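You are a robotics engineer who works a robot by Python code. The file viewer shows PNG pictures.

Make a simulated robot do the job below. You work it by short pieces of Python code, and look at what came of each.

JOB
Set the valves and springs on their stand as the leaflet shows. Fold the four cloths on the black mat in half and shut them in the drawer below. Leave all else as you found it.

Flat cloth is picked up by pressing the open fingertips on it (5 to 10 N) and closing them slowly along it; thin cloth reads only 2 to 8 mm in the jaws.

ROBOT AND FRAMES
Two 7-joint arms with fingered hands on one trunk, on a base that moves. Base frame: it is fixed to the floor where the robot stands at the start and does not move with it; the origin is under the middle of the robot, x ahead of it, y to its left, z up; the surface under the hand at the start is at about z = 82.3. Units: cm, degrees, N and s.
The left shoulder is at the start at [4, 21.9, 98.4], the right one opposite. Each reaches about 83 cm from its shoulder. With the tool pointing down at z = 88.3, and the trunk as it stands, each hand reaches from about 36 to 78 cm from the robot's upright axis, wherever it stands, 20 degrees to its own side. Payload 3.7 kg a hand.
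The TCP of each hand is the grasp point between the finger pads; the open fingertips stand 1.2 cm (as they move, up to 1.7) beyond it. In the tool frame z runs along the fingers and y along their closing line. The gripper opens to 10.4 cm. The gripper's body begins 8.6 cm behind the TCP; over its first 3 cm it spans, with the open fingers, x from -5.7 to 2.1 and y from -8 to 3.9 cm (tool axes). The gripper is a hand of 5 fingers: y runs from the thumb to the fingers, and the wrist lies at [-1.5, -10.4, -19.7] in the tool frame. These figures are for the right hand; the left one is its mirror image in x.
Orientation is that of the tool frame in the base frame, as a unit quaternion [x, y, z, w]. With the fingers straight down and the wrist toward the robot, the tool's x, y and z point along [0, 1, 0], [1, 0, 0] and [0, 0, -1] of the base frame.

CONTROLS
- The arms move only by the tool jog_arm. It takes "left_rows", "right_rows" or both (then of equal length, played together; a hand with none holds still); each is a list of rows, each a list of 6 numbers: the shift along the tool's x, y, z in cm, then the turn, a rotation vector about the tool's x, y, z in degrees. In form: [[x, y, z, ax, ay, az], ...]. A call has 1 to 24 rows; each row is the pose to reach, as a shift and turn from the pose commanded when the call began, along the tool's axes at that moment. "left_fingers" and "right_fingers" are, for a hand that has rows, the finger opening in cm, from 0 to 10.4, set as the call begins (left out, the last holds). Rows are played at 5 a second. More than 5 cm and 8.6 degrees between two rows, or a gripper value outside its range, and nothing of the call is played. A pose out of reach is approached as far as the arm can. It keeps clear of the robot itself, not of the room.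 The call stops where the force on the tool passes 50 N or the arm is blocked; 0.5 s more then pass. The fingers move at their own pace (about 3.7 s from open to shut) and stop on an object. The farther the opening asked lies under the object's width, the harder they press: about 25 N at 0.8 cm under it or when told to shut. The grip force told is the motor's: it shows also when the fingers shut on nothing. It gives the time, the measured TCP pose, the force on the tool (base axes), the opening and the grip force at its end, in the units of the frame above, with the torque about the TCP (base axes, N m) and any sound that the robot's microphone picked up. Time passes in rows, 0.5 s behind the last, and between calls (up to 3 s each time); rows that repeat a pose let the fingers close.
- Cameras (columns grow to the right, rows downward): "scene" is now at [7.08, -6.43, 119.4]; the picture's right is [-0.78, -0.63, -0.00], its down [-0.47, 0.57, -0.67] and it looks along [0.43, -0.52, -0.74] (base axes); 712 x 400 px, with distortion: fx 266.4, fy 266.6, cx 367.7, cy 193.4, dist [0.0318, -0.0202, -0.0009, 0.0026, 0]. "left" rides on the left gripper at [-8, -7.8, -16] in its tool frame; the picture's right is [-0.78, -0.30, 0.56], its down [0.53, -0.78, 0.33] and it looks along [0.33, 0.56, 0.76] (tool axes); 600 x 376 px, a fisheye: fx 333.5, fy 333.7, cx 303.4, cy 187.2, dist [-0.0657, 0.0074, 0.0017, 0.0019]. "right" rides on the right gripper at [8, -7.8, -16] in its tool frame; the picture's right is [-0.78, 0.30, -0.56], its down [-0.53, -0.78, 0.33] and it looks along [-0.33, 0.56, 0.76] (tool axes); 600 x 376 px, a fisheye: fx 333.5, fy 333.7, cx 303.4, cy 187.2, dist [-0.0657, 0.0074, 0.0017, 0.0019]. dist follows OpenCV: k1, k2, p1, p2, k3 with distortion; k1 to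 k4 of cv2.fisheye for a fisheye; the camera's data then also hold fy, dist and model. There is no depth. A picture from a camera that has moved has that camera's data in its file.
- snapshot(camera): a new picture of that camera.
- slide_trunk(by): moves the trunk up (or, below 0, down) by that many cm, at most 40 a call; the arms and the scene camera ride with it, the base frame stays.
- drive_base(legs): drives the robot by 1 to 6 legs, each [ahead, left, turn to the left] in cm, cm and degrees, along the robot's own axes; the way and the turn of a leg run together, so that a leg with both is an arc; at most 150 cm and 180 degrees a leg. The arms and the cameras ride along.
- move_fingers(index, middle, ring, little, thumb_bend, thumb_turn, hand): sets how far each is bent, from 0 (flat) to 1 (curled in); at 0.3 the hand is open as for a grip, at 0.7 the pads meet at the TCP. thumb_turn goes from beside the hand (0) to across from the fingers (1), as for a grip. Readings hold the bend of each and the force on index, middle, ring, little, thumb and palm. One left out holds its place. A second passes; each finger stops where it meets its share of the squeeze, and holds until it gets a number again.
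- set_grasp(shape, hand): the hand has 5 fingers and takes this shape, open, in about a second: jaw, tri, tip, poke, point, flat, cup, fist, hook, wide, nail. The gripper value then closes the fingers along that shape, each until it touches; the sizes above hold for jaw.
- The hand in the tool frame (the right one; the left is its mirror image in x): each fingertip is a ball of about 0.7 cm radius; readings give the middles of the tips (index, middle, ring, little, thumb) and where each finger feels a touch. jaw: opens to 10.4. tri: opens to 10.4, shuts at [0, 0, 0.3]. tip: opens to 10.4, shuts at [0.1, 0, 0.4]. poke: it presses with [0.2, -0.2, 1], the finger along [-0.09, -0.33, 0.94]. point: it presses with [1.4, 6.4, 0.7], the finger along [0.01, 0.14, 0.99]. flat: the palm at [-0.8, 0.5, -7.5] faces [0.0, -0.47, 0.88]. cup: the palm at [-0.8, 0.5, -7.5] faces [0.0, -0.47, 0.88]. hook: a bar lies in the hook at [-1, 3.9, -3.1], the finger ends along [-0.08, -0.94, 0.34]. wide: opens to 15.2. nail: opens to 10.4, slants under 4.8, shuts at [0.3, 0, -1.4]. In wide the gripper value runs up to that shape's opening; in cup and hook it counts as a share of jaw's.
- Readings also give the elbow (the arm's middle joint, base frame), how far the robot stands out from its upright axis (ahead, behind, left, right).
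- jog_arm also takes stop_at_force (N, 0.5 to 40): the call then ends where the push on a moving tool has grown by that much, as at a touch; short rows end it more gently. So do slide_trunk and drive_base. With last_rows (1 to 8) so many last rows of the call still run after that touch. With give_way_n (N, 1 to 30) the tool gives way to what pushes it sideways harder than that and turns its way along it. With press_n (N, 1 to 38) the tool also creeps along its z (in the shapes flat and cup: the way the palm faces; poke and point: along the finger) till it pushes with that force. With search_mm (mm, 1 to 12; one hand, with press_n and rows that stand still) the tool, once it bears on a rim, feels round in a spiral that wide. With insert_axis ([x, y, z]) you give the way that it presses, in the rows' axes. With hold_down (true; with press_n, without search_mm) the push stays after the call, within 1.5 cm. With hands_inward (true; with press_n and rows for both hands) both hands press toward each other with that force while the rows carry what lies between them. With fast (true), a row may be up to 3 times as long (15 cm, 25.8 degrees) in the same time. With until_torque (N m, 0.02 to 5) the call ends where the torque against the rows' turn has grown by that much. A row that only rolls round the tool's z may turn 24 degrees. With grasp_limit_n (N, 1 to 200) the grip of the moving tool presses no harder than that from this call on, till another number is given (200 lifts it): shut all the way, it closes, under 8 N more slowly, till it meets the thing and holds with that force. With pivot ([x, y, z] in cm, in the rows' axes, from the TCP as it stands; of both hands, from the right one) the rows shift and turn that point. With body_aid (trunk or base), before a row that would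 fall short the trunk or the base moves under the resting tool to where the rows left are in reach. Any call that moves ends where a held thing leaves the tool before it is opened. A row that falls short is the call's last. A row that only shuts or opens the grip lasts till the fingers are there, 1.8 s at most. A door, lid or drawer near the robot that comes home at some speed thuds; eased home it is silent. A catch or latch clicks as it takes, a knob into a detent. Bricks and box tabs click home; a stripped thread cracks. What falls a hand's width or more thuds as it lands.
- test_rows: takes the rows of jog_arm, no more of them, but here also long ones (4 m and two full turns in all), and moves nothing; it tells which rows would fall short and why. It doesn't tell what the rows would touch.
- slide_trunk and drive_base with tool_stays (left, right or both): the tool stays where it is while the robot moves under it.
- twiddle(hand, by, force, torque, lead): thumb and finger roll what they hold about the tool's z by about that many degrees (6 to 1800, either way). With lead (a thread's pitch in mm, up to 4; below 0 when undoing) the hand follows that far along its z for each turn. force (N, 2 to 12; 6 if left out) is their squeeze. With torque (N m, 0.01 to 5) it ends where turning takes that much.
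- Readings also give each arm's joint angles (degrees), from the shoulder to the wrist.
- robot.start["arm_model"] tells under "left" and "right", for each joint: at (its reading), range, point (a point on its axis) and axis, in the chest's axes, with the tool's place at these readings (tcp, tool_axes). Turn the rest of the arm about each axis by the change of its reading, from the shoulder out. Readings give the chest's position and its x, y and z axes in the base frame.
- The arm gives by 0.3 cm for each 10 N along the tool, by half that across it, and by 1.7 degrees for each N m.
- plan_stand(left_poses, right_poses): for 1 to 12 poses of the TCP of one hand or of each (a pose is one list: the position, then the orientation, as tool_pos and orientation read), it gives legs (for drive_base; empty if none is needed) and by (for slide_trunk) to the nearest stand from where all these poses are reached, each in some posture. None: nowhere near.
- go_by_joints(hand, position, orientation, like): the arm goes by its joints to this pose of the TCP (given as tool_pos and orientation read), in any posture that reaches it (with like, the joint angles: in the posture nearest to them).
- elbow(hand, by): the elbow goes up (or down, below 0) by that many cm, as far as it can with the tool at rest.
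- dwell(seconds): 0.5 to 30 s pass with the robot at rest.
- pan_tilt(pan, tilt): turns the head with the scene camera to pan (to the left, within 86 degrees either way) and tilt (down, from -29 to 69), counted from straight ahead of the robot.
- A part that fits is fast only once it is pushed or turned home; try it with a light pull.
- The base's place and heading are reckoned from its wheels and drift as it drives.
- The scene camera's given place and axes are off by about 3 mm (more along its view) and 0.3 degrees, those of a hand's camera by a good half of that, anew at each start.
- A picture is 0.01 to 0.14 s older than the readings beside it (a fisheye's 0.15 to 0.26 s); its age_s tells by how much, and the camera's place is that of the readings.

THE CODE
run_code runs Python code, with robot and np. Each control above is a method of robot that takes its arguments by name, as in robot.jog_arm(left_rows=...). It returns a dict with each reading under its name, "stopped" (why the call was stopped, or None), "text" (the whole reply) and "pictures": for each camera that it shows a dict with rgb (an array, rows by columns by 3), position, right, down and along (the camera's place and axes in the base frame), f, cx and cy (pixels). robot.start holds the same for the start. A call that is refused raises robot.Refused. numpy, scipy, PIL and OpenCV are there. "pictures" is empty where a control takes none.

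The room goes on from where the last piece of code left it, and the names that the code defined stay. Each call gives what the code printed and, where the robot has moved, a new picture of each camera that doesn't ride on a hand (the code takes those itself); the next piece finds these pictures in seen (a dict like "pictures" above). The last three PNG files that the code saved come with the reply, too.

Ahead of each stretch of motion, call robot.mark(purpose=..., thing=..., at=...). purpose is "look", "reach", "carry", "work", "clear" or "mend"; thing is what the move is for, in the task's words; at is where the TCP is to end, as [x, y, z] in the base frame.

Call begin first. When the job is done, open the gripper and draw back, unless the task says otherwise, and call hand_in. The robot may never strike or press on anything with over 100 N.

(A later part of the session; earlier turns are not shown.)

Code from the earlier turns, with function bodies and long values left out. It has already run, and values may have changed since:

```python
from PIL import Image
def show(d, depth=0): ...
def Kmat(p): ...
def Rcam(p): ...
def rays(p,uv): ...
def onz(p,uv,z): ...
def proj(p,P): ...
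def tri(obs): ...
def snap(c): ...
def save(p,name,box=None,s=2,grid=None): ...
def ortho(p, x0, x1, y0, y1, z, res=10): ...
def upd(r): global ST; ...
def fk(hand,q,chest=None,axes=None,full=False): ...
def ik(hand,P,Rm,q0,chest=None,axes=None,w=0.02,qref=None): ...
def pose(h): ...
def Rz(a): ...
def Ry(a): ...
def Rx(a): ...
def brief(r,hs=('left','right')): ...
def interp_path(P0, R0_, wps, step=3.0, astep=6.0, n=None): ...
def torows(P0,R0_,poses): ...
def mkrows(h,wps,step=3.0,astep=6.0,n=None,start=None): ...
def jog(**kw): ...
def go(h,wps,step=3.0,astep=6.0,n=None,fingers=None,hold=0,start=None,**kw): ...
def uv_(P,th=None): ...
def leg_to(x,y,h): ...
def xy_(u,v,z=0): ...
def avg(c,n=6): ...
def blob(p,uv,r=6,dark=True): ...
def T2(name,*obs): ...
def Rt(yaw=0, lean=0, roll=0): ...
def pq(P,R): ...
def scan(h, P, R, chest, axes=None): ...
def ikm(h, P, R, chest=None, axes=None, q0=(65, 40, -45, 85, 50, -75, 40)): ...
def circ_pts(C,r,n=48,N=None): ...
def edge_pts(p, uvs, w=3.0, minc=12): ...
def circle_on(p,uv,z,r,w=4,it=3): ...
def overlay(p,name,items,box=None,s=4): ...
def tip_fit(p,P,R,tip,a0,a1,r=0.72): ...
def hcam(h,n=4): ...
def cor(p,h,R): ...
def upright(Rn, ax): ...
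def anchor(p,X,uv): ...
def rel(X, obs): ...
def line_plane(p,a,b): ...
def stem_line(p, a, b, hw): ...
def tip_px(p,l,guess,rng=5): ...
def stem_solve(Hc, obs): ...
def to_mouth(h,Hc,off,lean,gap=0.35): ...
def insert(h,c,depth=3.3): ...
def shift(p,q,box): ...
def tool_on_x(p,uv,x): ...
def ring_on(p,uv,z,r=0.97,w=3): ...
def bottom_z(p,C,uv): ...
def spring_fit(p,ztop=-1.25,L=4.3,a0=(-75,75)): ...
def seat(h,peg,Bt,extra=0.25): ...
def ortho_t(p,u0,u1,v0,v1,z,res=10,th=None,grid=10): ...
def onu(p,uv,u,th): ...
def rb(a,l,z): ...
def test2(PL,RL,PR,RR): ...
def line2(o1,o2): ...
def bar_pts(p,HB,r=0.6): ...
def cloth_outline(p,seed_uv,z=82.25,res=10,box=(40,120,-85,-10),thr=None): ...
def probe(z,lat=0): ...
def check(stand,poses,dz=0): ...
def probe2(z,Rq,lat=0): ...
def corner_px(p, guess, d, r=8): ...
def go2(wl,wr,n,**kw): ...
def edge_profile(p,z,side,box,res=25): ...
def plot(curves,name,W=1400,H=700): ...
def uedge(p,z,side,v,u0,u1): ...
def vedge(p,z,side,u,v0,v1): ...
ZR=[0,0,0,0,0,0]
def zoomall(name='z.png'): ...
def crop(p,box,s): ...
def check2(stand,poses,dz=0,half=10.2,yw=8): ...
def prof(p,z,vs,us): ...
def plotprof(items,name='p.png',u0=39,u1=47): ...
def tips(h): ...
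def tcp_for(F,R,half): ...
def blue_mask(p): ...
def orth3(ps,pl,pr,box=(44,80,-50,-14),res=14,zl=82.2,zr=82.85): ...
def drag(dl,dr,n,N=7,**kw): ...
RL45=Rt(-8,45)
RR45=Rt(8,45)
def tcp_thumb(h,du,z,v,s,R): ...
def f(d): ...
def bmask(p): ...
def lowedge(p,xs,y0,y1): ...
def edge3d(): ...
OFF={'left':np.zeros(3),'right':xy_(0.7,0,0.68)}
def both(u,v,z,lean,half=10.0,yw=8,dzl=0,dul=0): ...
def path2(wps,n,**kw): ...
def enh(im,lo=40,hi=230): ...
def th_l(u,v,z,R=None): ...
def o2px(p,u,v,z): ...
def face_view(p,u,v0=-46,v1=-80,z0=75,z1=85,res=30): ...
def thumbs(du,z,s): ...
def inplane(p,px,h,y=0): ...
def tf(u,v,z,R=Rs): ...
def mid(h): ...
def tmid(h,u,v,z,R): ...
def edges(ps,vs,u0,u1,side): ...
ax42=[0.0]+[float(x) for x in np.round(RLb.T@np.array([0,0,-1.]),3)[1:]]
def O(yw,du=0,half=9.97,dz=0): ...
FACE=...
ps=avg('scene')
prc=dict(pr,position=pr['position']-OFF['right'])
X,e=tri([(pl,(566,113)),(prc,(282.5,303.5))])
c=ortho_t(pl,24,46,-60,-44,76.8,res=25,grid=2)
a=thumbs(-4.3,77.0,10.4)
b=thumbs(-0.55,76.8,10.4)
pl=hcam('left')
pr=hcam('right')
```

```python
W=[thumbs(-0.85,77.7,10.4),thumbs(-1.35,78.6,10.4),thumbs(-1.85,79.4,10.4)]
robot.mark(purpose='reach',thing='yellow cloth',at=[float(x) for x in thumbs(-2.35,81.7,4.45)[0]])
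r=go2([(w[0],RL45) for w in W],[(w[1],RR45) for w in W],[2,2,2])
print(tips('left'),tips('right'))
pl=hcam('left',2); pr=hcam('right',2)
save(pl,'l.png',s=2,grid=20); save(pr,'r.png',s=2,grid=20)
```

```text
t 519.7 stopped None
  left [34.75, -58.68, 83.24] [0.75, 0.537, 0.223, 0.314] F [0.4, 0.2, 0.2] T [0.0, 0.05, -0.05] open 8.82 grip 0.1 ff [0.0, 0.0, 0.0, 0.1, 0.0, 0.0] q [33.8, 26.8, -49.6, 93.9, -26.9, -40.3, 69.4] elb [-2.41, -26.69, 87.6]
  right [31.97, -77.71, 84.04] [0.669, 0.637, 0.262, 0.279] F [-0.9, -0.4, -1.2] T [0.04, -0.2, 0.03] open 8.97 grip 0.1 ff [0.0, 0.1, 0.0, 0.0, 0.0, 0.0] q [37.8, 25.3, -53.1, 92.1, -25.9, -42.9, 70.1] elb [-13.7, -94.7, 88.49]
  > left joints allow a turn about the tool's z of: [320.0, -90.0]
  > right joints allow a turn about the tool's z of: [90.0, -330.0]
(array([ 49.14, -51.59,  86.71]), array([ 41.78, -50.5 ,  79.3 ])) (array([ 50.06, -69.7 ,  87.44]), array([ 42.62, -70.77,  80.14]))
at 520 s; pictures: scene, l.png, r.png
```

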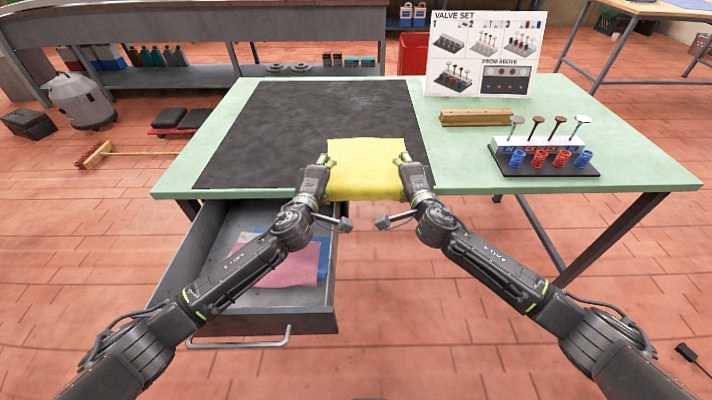

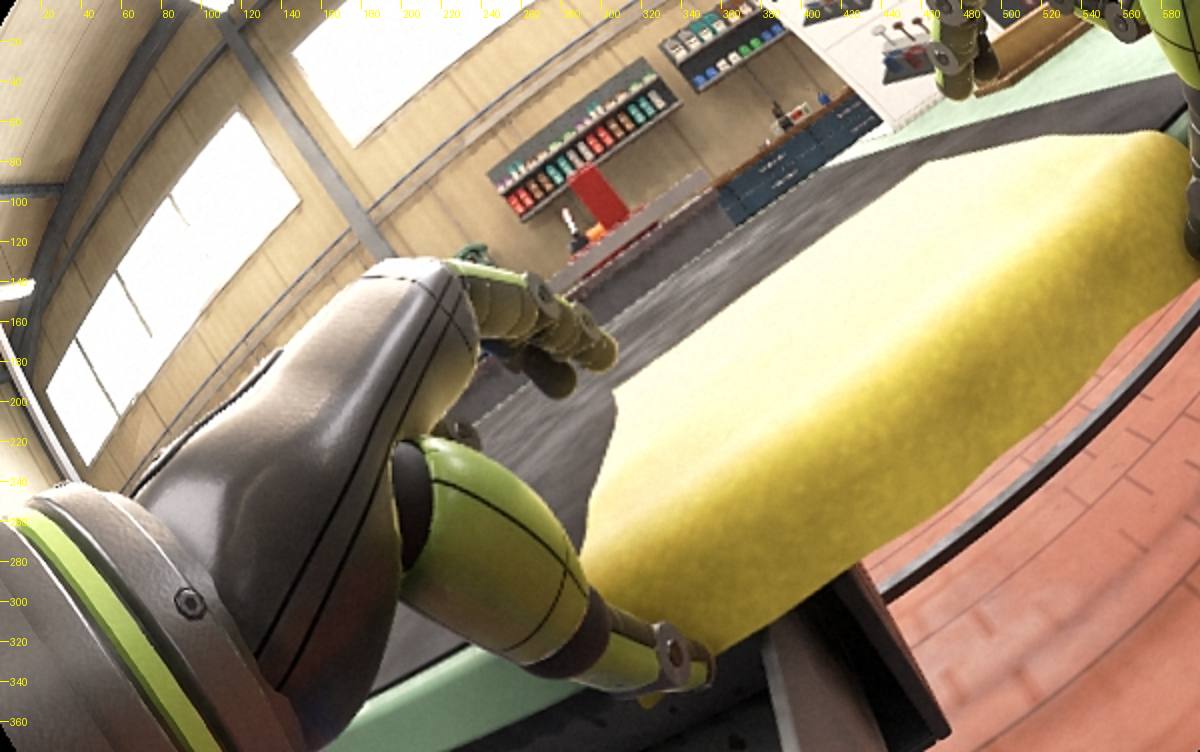

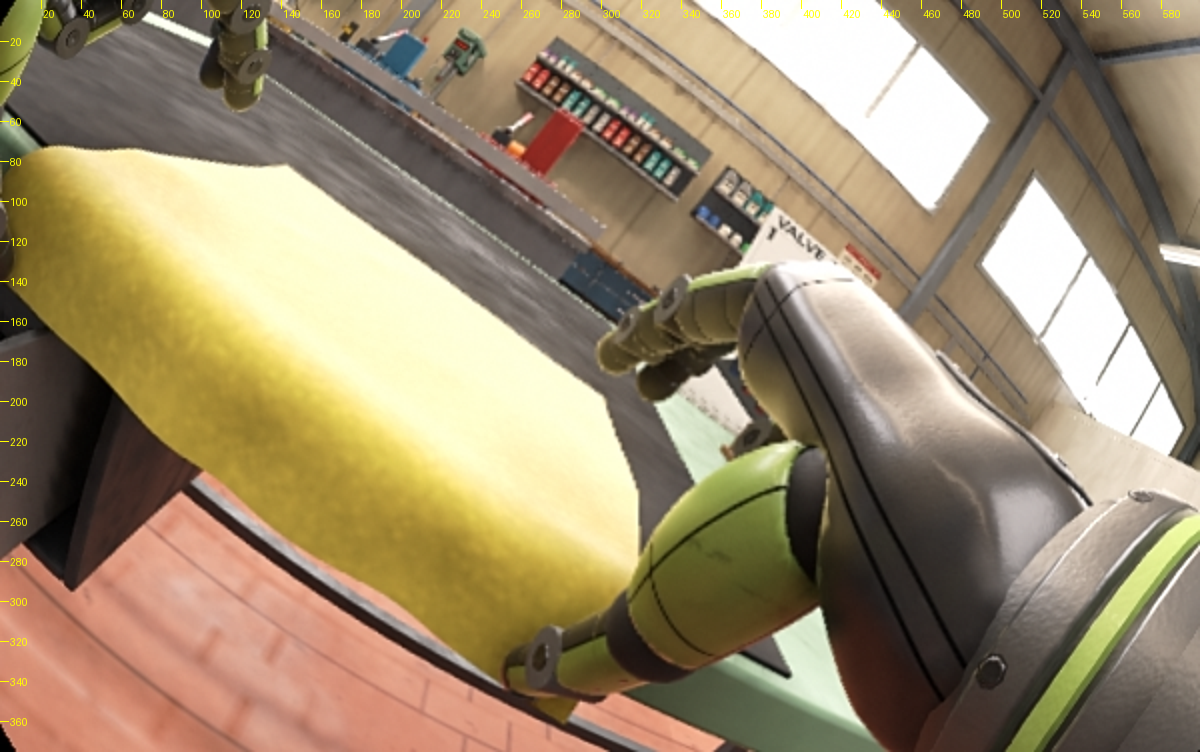

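```python
RLb,RRb=Rt(-8,42),Rt(8,42)
TL=tcp_for((FACE['left']+2.4,-51.3,83.15),RLb,4.25); TR=tcp_for((FACE['right']+2.4,-70.0,83.85),RRb,4.25)
robot.mark(purpose='mend',thing='yellow cloth',at=[float(x) for x in TL+xy_(1.7,0,-0.5)])
r=go2([(TL+xy_(0,0,2.0),RLb),(TL,RLb)],[(TR+xy_(0,0,2.0),RRb),(TR,RRb)],[3,3],left_fingers=7.05,right_fingers=7.05)
print(tips('left'),tips('right'))
r=jog(left_rows=[ZR]*6,right_rows=[ZR]*6,press_n=7,insert_axis=ax42); print(tips('left'),tips('right'))
if abs(tips('left')[0][2]-82.66)<0.5 and abs(tips('right')[0][2]-83.36)<0.5:
    r=drag((1.75,0),(1.75,0),8); print(tips('left'),tips('right'))
pl=hcam('left'); pr=hcam('right'); ps=avg('scene'); prc=dict(pr,position=pr['position']-OFF['right'])
save(pl,'l.png',s=2,grid=20); save(pr,'r.png',s=2,grid=20)
Image.fromarray(np.vstack([face_view(p,42.2,v0=-43,v1=-78) for p in(ps,pl,prc)])).save('o.png')
```

```text
t 521.3 stopped None
  left [32.28, -57.96, 80.62] [0.76, 0.543, 0.209, 0.29] F [0.3, 0.1, 0.2] T [0.01, 0.04, -0.01] open 6.93 grip 0.0 ff [0.0, 0.0, 0.0, 0.1, 0.1, 0.1] q [30.4, 28.3, -50.1, 97.0, -25.7, -42.4, 68.1] elb [-3.9, -25.7, 86.9]
  right [29.47, -77.43, 81.19] [0.677, 0.642, 0.248, 0.261] F [-0.9, -0.7, -0.9] T [0.06, -0.17, 0.08] open 7.05 grip 0.0 ff [0.0, 0.1, 0.1, 0.0, 0.0, 0.0] q [33.6, 26.4, -53.0, 95.0, -26.2, -44.3, 70.0] elb [-15.59, -94.89, 87.41]
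  > left joints allow a turn about the tool's z of: [320.0, -90.0]
  > right joints allow a turn about the tool's z of: [90.0, -330.0]
(array([ 46.03, -51.27,  83.11]), array([ 39.68, -50.43,  77.53])) (array([ 46.87, -69.98,  83.7 ]), array([ 40.6 , -70.87,  78.12]))
t 523.0 stopped None
  left [32.17, -57.94, 80.06] [0.758, 0.542, 0.213, 0.295] F [-0.4, 0.8, 6.1] T [-0.07, -0.15, -0.02] open 7.14 grip 0.1 ff [0.2, 0.0, 0.1, 0.0, 0.0, 0.1] q [29.3, 27.6, -49.4, 95.8, -28.3, -40.9, 69.4] elb [-4.3, -25.9, 86.51]
  right [29.38, -77.42, 80.46] [0.675, 0.64, 0.253, 0.266] F [-3.1, -0.9, 6.4] T [0.04, -0.49, 0.06] open 7.32 grip 0.1 ff [0.7, 0.1, 0.0, 0.0, 0.0, 0.1] q [32.3, 25.6, -52.3, 93.4, -29.4, -42.4, 71.7] elb [-15.91, -94.38, 86.91]
  > left_mean force: [-0.65, 0.74, 3.88]
  > right_mean force: [-1.99, -0.79, 3.06]
  > right_touch: [[0.97, 3.89, 0.87], -, -, -, -]
  > left joints allow a turn about the tool's z of: [320.0, -80.0]
  > right joints allow a turn about the tool's z of: [80.0, -320.0]
(array([ 46.  , -51.26,  82.68]), array([ 39.61, -50.43,  76.93])) (array([ 46.9 , -69.96,  83.1 ]), array([ 40.56, -70.87,  77.34]))
t 524.9 stopped None
  left [33.63, -58.28, 80.11] [0.758, 0.541, 0.212, 0.295] F [-3.8, 1.0, 6.4] T [-0.07, -0.26, -0.05] open 7.02 grip 0.3 ff [0.2, 0.1, 0.0, 0.1, 0.0, 0.1] q [31.2, 26.2, -49.3, 92.0, -27.3, -38.9, 69.0] elb [-3.5, -26.8, 86.81]
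  right [30.84, -77.61, 80.6] [0.673, 0.64, 0.255, 0.268] F [-6.7, 0.1, 7.1] T [-0.02, -0.59, 0.05] open 7.05 grip 0.1 ff [0.0, 0.3, 0.1, 0.0, 0.1, 0.0] q [34.0, 24.1, -51.9, 89.7, -29.1, -40.3, 71.6] elb [-14.89, -93.9, 87.12]
  > left joints allow a turn about the tool's z of: [320.0, -80.0]
  > right joints allow a turn about the tool's z of: [80.0, -330.0]
(array([ 47.45, -51.43,  82.72]), array([ 41.11, -50.49,  76.98])) (array([ 48.19, -69.92,  83.18]), array([ 42.05, -70.79,  77.46]))
at 525 s; pictures: scene, l.png, r.png, o.png
```

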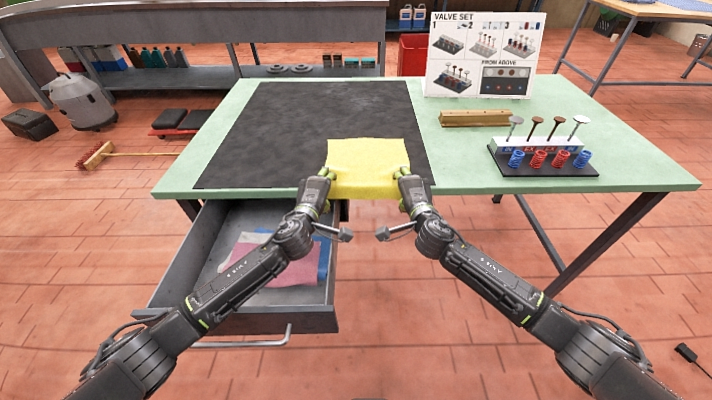

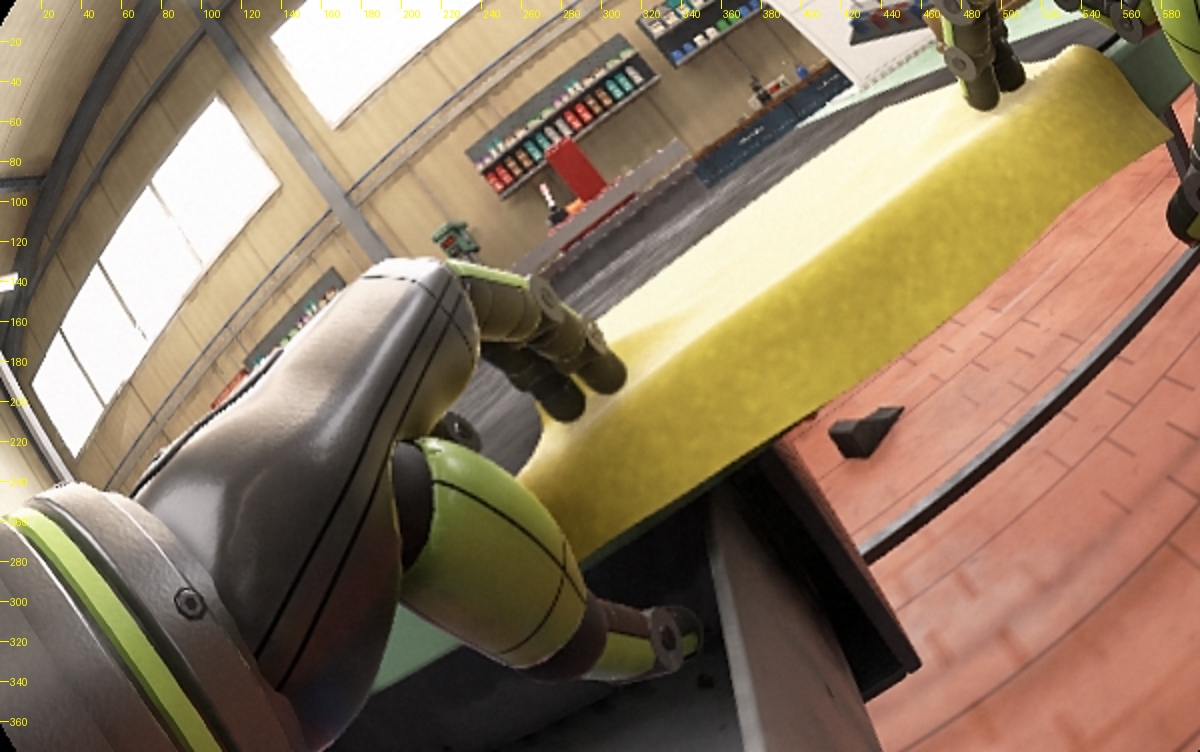

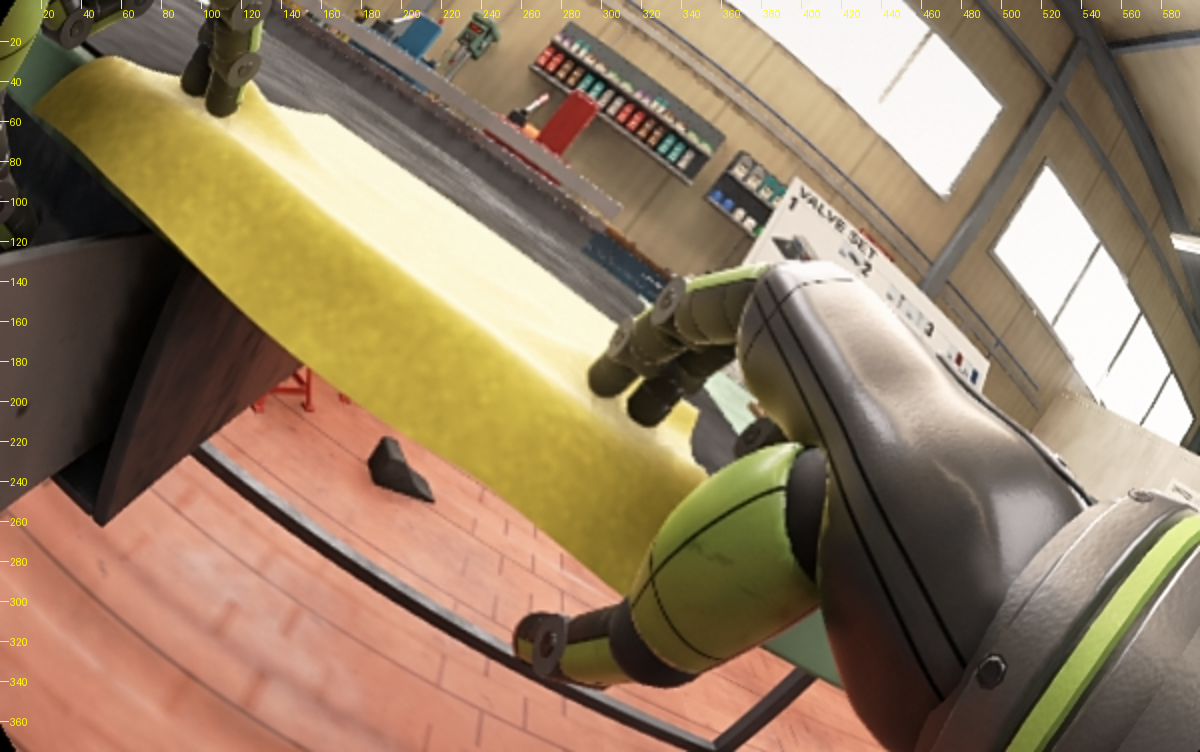

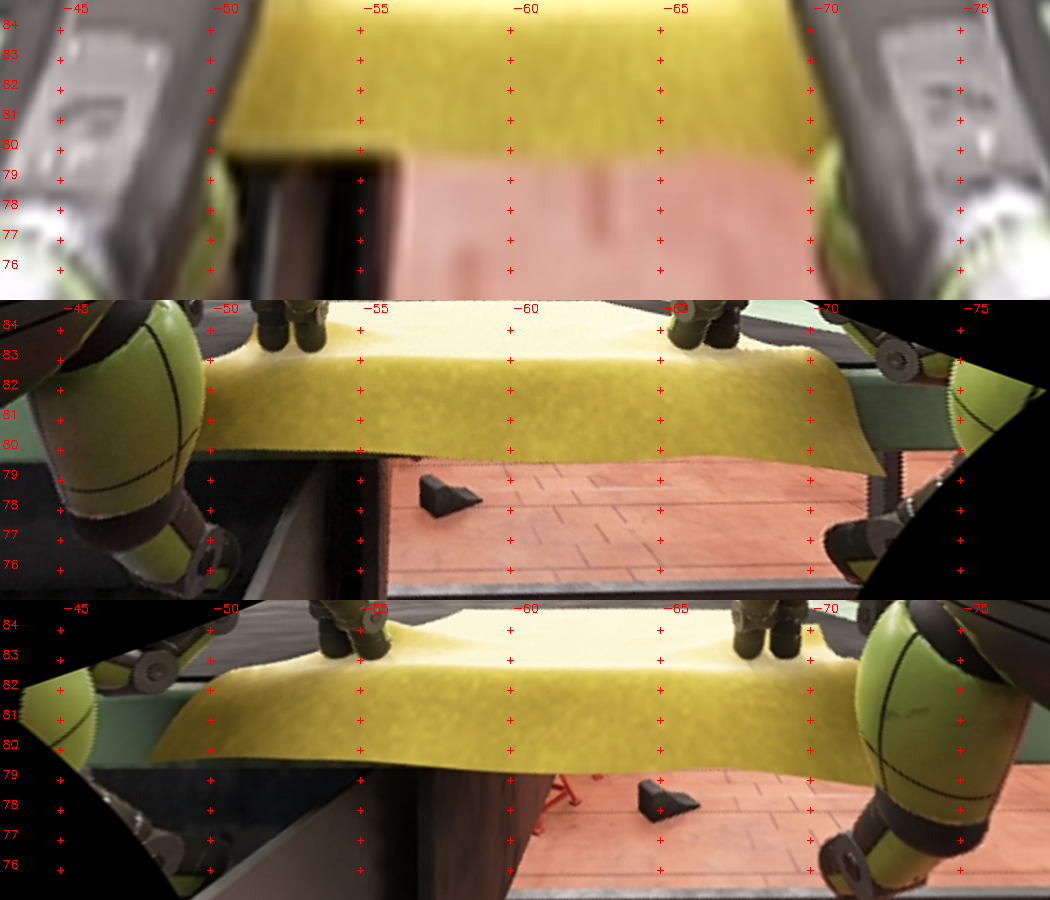

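```python
r=drag((0.8,0),(1.4,0),7); print(tips('left'),tips('right'))
pl=hcam('left'); pr=hcam('right'); ps=avg('scene'); prc=dict(pr,position=pr['position']-OFF['right'])
save(pl,'l.png',s=2,grid=20); save(pr,'r.png',s=2,grid=20)
Image.fromarray(np.vstack([face_view(p,42.2,v0=-43,v1=-78) for p in(ps,pl,prc)])).save('o.png')
```

```text
t 527.0 stopped None
  left [34.52, -58.46, 80.13] [0.758, 0.541, 0.212, 0.296] F [-4.1, 1.2, 6.6] T [-0.08, -0.3, -0.01] open 6.96 grip 0.1 ff [0.0, 0.2, 0.0, 0.0, 0.0, 0.0] q [32.2, 25.4, -49.1, 89.9, -27.1, -37.9, 68.9] elb [-3.1, -27.31, 86.89]
  right [32.24, -77.84, 80.55] [0.673, 0.641, 0.255, 0.267] F [-6.1, -0.1, 7.5] T [0.04, -0.58, 0.07] open 7.2 grip 0.0 ff [0.1, 0.3, 0.0, 0.0, 0.0, 0.0] q [35.4, 22.8, -51.6, 86.1, -28.9, -38.2, 71.7] elb [-14.09, -93.29, 87.39]
  > left joints allow a turn about the tool's z of: [320.0, -90.0]
  > right joints allow a turn about the tool's z of: [90.0, -330.0]
(array([ 48.29, -51.35,  82.65]), array([ 42.02, -50.5 ,  76.99])) (array([ 49.75, -69.92,  83.18]), array([ 43.46, -70.75,  77.42]))
at 527 s; pictures: scene, l.png, r.png, o.png
```

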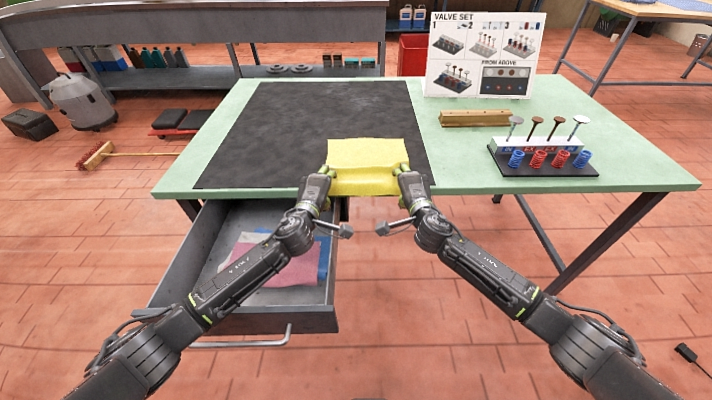

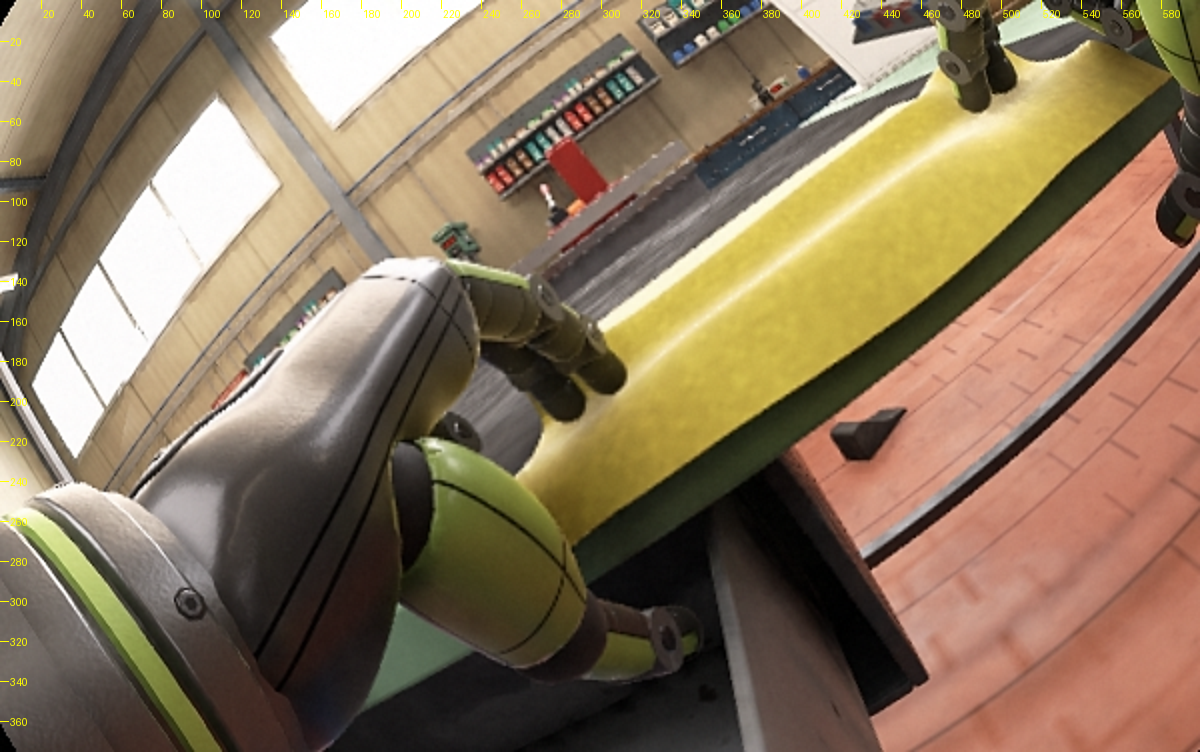

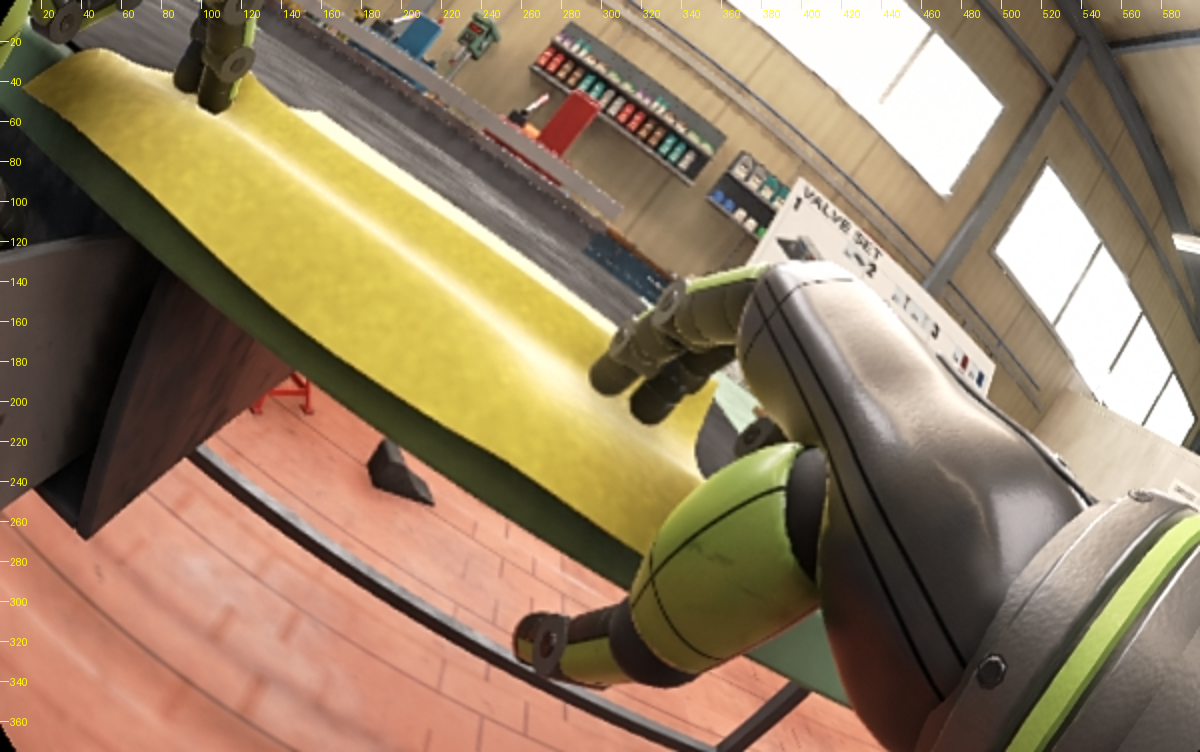

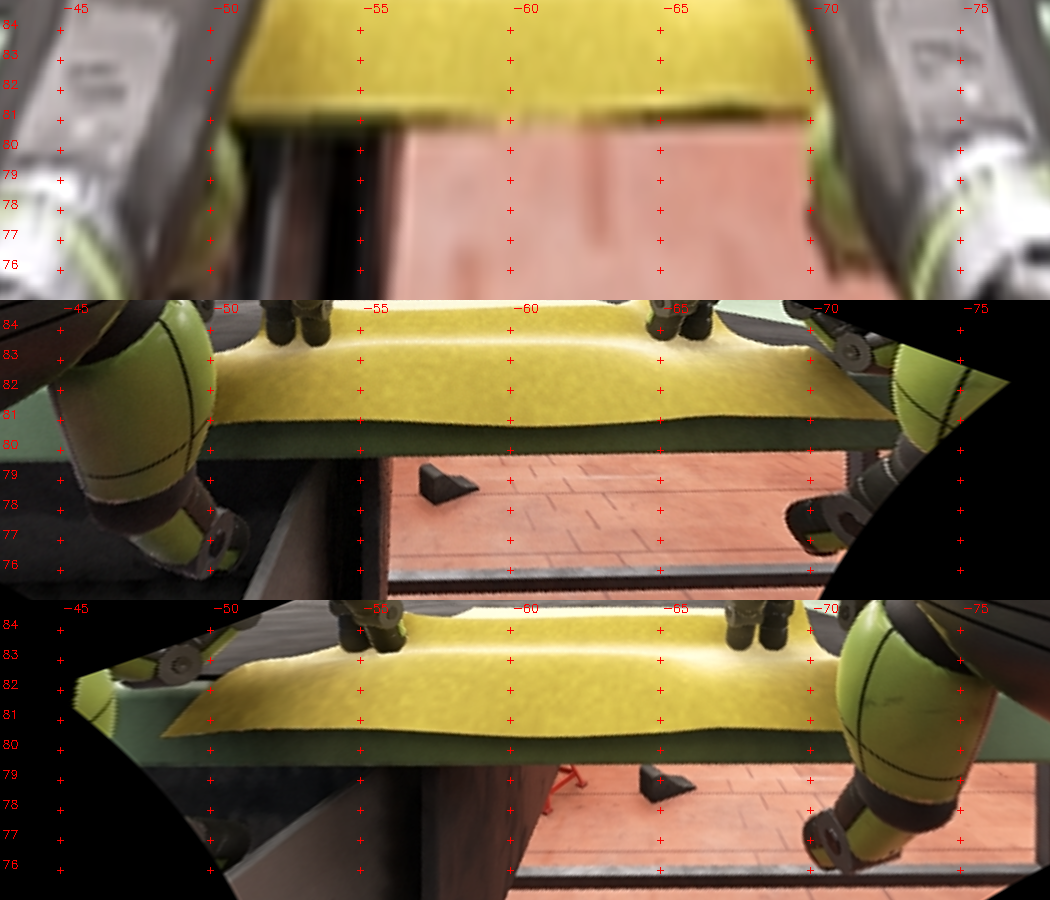

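```python
vL,vR=-50.7,-70.6
a=thumbs(-1.3,79.6,8.5)
robot.mark(purpose='reach',thing='yellow cloth',at=[float(x) for x in thumbs(-1.05,81.8,4.45)[0]])
Pl,Rl=pose('left'); Pr,Rr=pose('right')
r=go2([(Pl+[0,0,1.3],Rl),(a[0],RL45)],[(Pr+xy_(-0.3,0,1.3),Rr),(a[1],RR45)],[2,3])
print(tips('left'),tips('right'))
c=thumbs(-0.95,80.4,8.5)
r=go2([(c[0],RL45)],[(c[1],RR45)],[3],stop_at_force=6)
print(tips('left'),tips('right'))
pl=hcam('left',2); pr=hcam('right',2)
save(pl,'l.png',s=2,grid=20); save(pr,'r.png',s=2,grid=20)
```

```text
t 528.4 stopped None
  left [35.0, -58.74, 82.09] [0.754, 0.54, 0.218, 0.304] F [0.4, 0.3, 0.0] T [-0.03, 0.03, -0.05] open 6.96 grip 0.0 ff [0.1, 0.1, 0.0, 0.0, 0.1, 0.1] q [33.2, 25.6, -48.6, 92.1, -25.9, -39.4, 67.5] elb [-2.61, -27.31, 87.21]
  right [32.28, -77.76, 82.75] [0.673, 0.639, 0.256, 0.271] F [-1.1, -0.5, -1.5] T [0.05, -0.25, 0.06] open 7.14 grip 0.0 ff [0.0, 0.0, 0.0, 0.0, 0.1, 0.0] q [36.7, 23.9, -51.6, 90.0, -25.5, -41.4, 68.7] elb [-13.8, -93.98, 87.99]
  > left joints allow a turn about the tool's z of: [320.0, -80.0]
  > right joints allow a turn about the tool's z of: [90.0, -330.0]
(array([ 48.76, -51.52,  84.68]), array([ 42.61, -50.7 ,  78.89])) (array([ 49.69, -69.79,  85.35]), array([ 43.51, -70.66,  79.59]))
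t 529.5 stopped None
  left [34.95, -58.76, 83.68] [0.751, 0.538, 0.224, 0.31] F [0.3, 0.1, 0.1] T [0.0, 0.05, -0.02] open 6.96 grip 0.1 ff [0.1, 0.0, 0.0, 0.0, 0.0, 0.0] q [33.7, 26.0, -48.2, 94.0, -25.2, -40.4, 66.5] elb [-2.39, -27.09, 87.49]
  right [32.24, -77.76, 84.28] [0.67, 0.636, 0.263, 0.277] F [-1.0, -0.5, -1.3] T [0.04, -0.22, 0.05] open 7.14 grip 0.0 ff [0.0, 0.0, 0.1, 0.1, 0.1, 0.0] q [37.1, 24.3, -51.0, 91.9, -25.0, -42.3, 67.8] elb [-13.7, -94.22, 88.18]
  > left joints allow a turn about the tool's z of: [320.0, -90.0]
  > right joints allow a turn about the tool's z of: [90.0, -330.0]
(array([ 48.67, -51.54,  86.33]), array([ 42.62, -50.74,  80.43])) (array([ 49.6 , -69.81,  86.95]), array([ 43.54, -70.65,  81.07]))
at 530 s; pictures: scene, l.png, r.png
```

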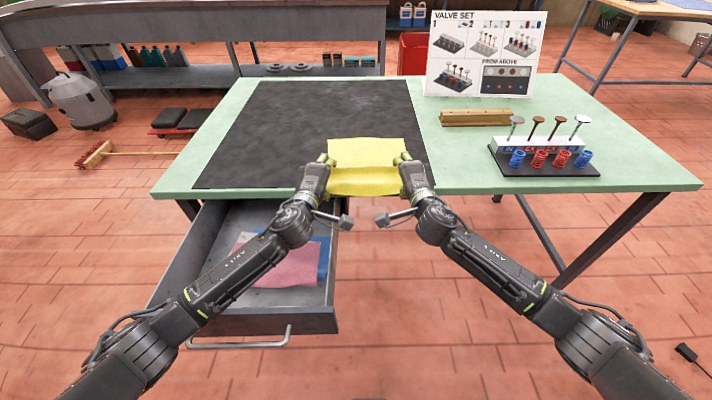

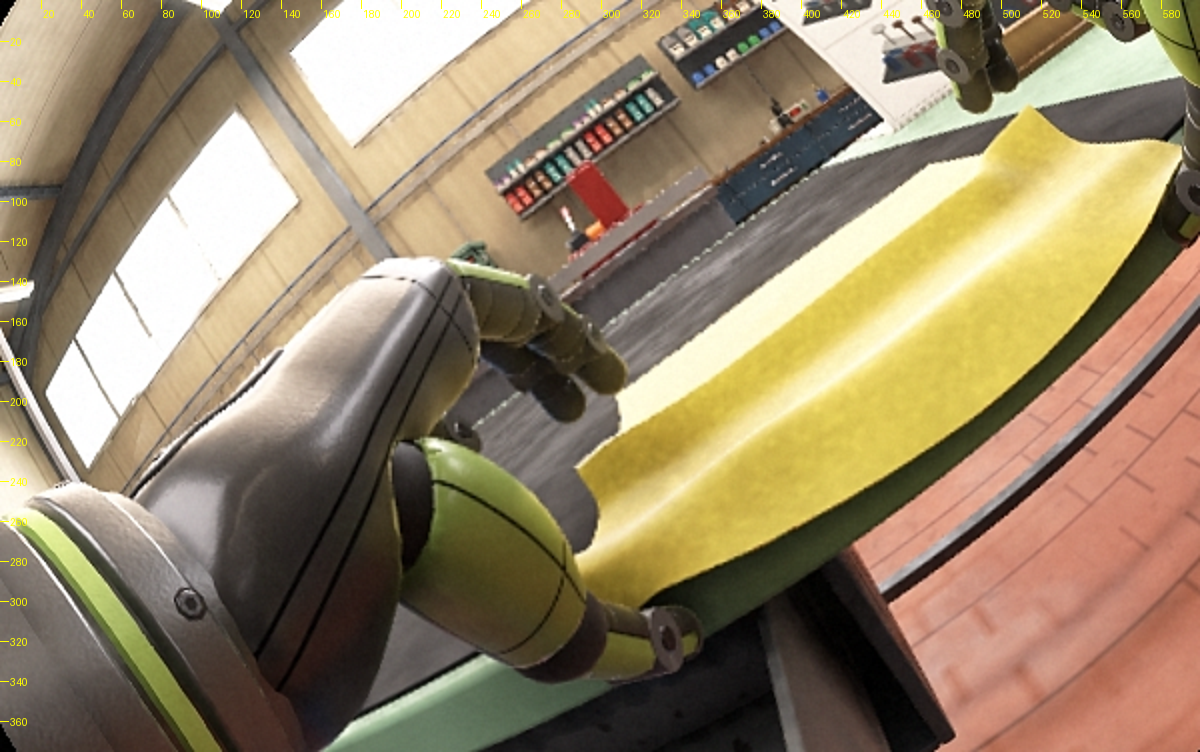

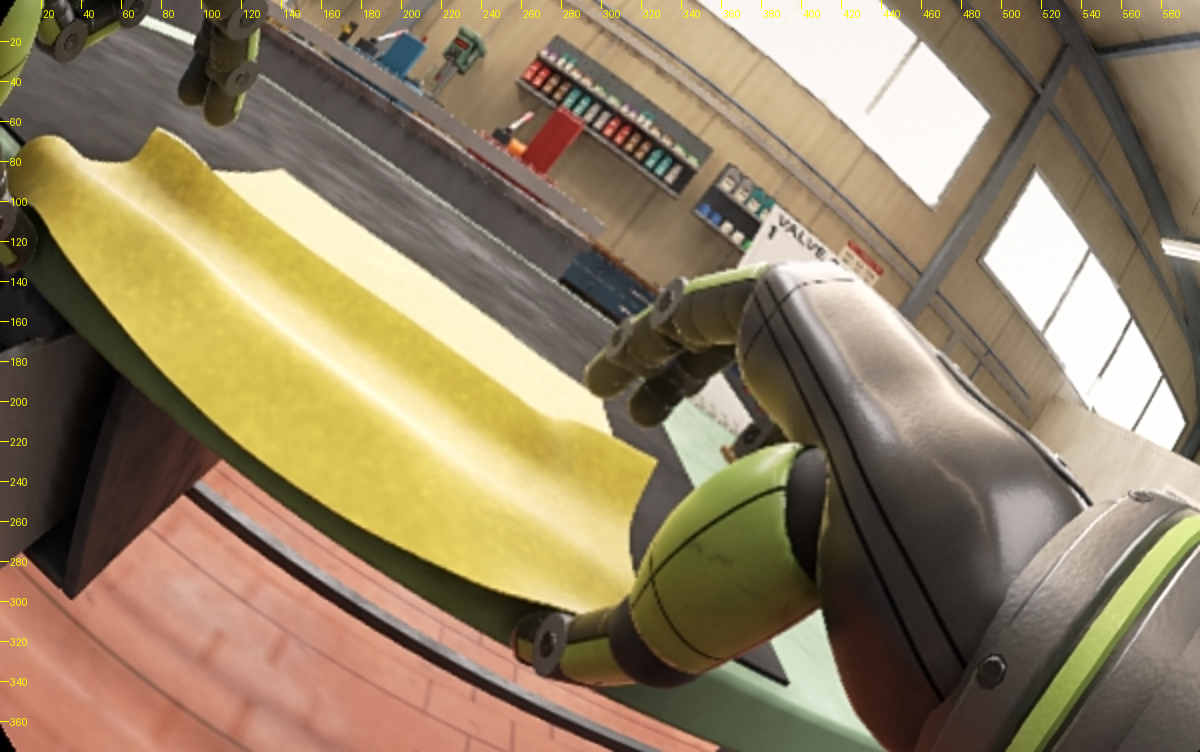

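```python
aL=tcp_thumb('left',-1.0,81.9,vL,4.45,RL45); aR=tcp_thumb('right',-0.85,81.9,vR,4.45,RR45)
r=go2([(aL,RL45)],[(aR,RR45)],[7],left_fingers=3.0,right_fingers=3.0)
print(tips('left'),tips('right'))
pl=hcam('left',2); pr=hcam('right',2)
save(pl,'l.png',s=2,grid=20); save(pr,'r.png',s=2,grid=20)
```

```text
t 531.4 stopped None
  left [33.62, -58.31, 83.57] [0.752, 0.536, 0.219, 0.314] F [0.3, 0.0, 0.2] T [0.0, 0.05, -0.01] open 2.94 grip 0.2 ff [0.0, 0.1, 0.0, 0.1, 0.0, 0.0] q [31.7, 27.5, -47.7, 97.2, -25.2, -40.9, 66.7] elb [-3.29, -26.19, 87.19]
  right [30.86, -77.67, 84.38] [0.67, 0.636, 0.263, 0.277] F [-1.0, -0.7, -1.0] T [0.05, -0.18, 0.08] open 2.97 grip 0.1 ff [0.0, 0.0, 0.1, 0.1, 0.0, 0.0] q [35.4, 25.5, -50.8, 95.3, -25.1, -43.9, 67.5] elb [-14.61, -94.7, 87.8]
  > left joints allow a turn about the tool's z of: [320.0, -80.0]
  > right joints allow a turn about the tool's z of: [90.0, -330.0]
(array([ 45.77, -51.12,  84.84]), array([ 42.72, -50.72,  81.85])) (array([ 46.73, -70.17,  85.57]), array([ 43.59, -70.62,  82.53]))
at 531 s; pictures: scene, l.png, r.png
```

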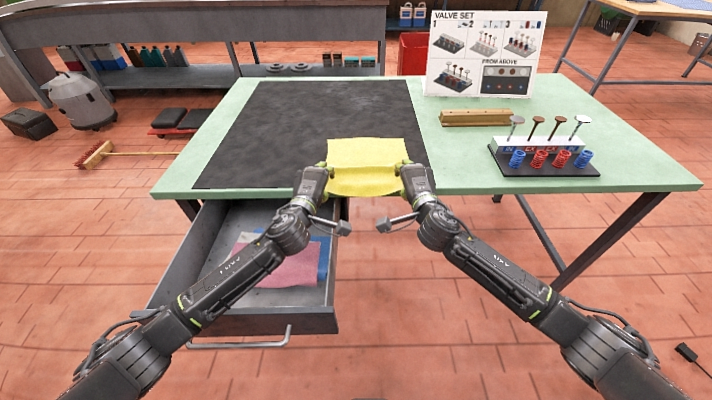

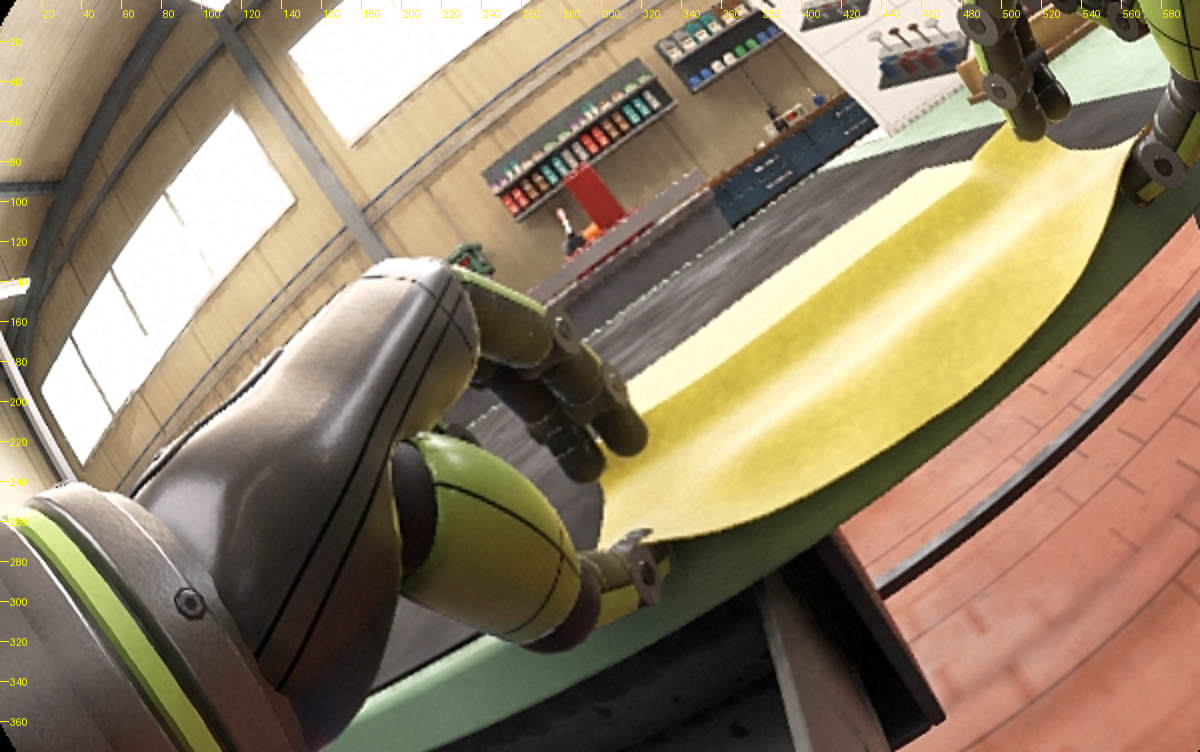

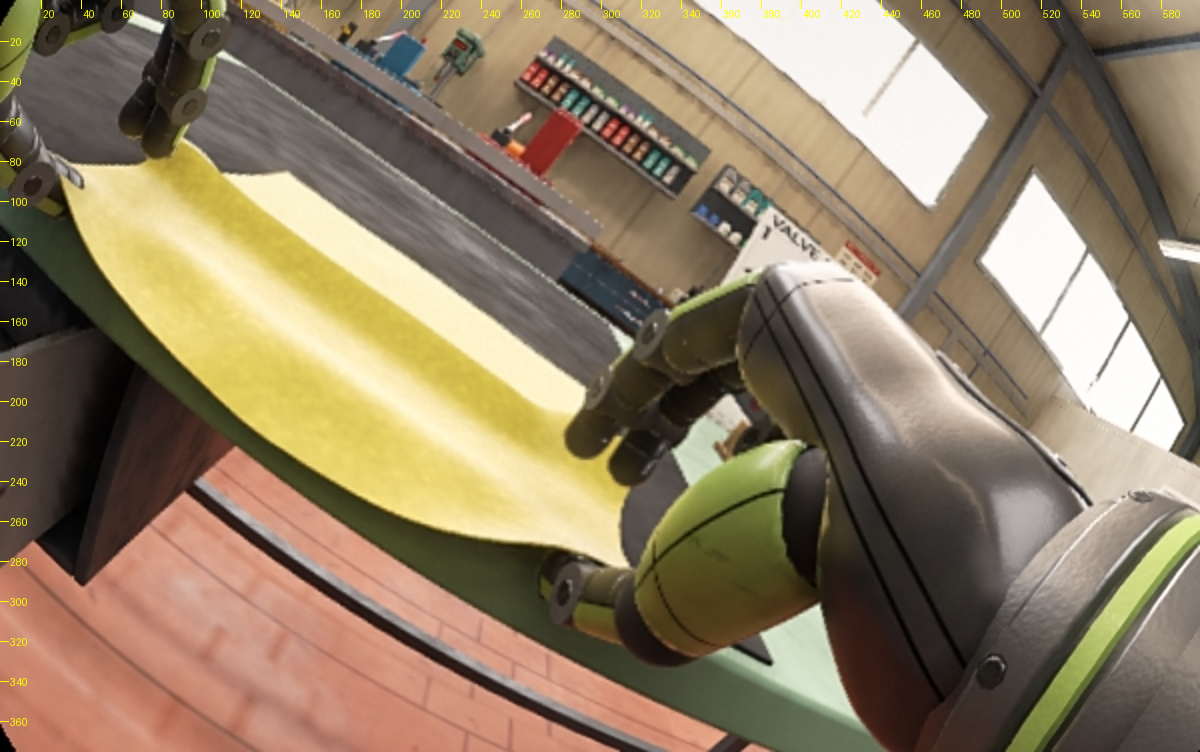

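```python
aL=tcp_thumb('left',-0.85,82.2,vL,1.6,RL45); aR=tcp_thumb('right',-0.7,82.2,vR,1.6,RR45)
robot.mark(purpose='reach',thing='yellow cloth',at=[float(x) for x in aL])
r=go2([(aL,RL45)],[(aR,RR45)],[10],left_fingers=0,right_fingers=0,grasp_limit_n=7.5)
print(tips('left'),tips('right'),[np.round(uv_(pose(h)[0]-OFF[h]),2) for h in('left','right')])
pl=hcam('left',2); pr=hcam('right',2)
save(pl,'l.png',s=2,grid=20); save(pr,'r.png',s=2,grid=20)
```

```text
t 533.9 stopped None
  left [32.83, -58.0, 83.06] [0.75, 0.537, 0.225, 0.313] F [1.0, -0.6, 1.7] T [-0.02, 0.05, -0.03] open 0.0 grip 7.4 ff [0.1, 0.0, 0.1, 0.0, 0.0, 0.0] q [30.4, 28.0, -48.3, 98.4, -27.8, -41.8, 68.3] elb [-3.79, -25.8, 86.8]
  right [30.03, -77.57, 83.74] [0.67, 0.636, 0.263, 0.277] F [-0.4, -0.2, 0.1] T [0.04, -0.23, 0.06] open 0.0 grip 8.0 ff [0.0, 0.1, 0.0, 0.1, 0.1, 0.0] q [34.4, 26.4, -51.6, 96.6, -26.6, -44.3, 69.1] elb [-15.19, -95.0, 87.62]
  > left joints allow a turn about the tool's z of: [320.0, -80.0]
  > right joints allow a turn about the tool's z of: [80.0, -320.0]
(array([ 43.51, -50.8 ,  82.92]), array([ 42.77, -50.81,  82.2 ])) (array([ 44.58, -70.44,  83.55]), array([ 43.76, -70.62,  82.79])) [array([ 43.21, -50.75,  83.06]), array([ 43.46, -70.49,  83.06])]
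at 534 s; pictures: scene, l.png, r.png
```

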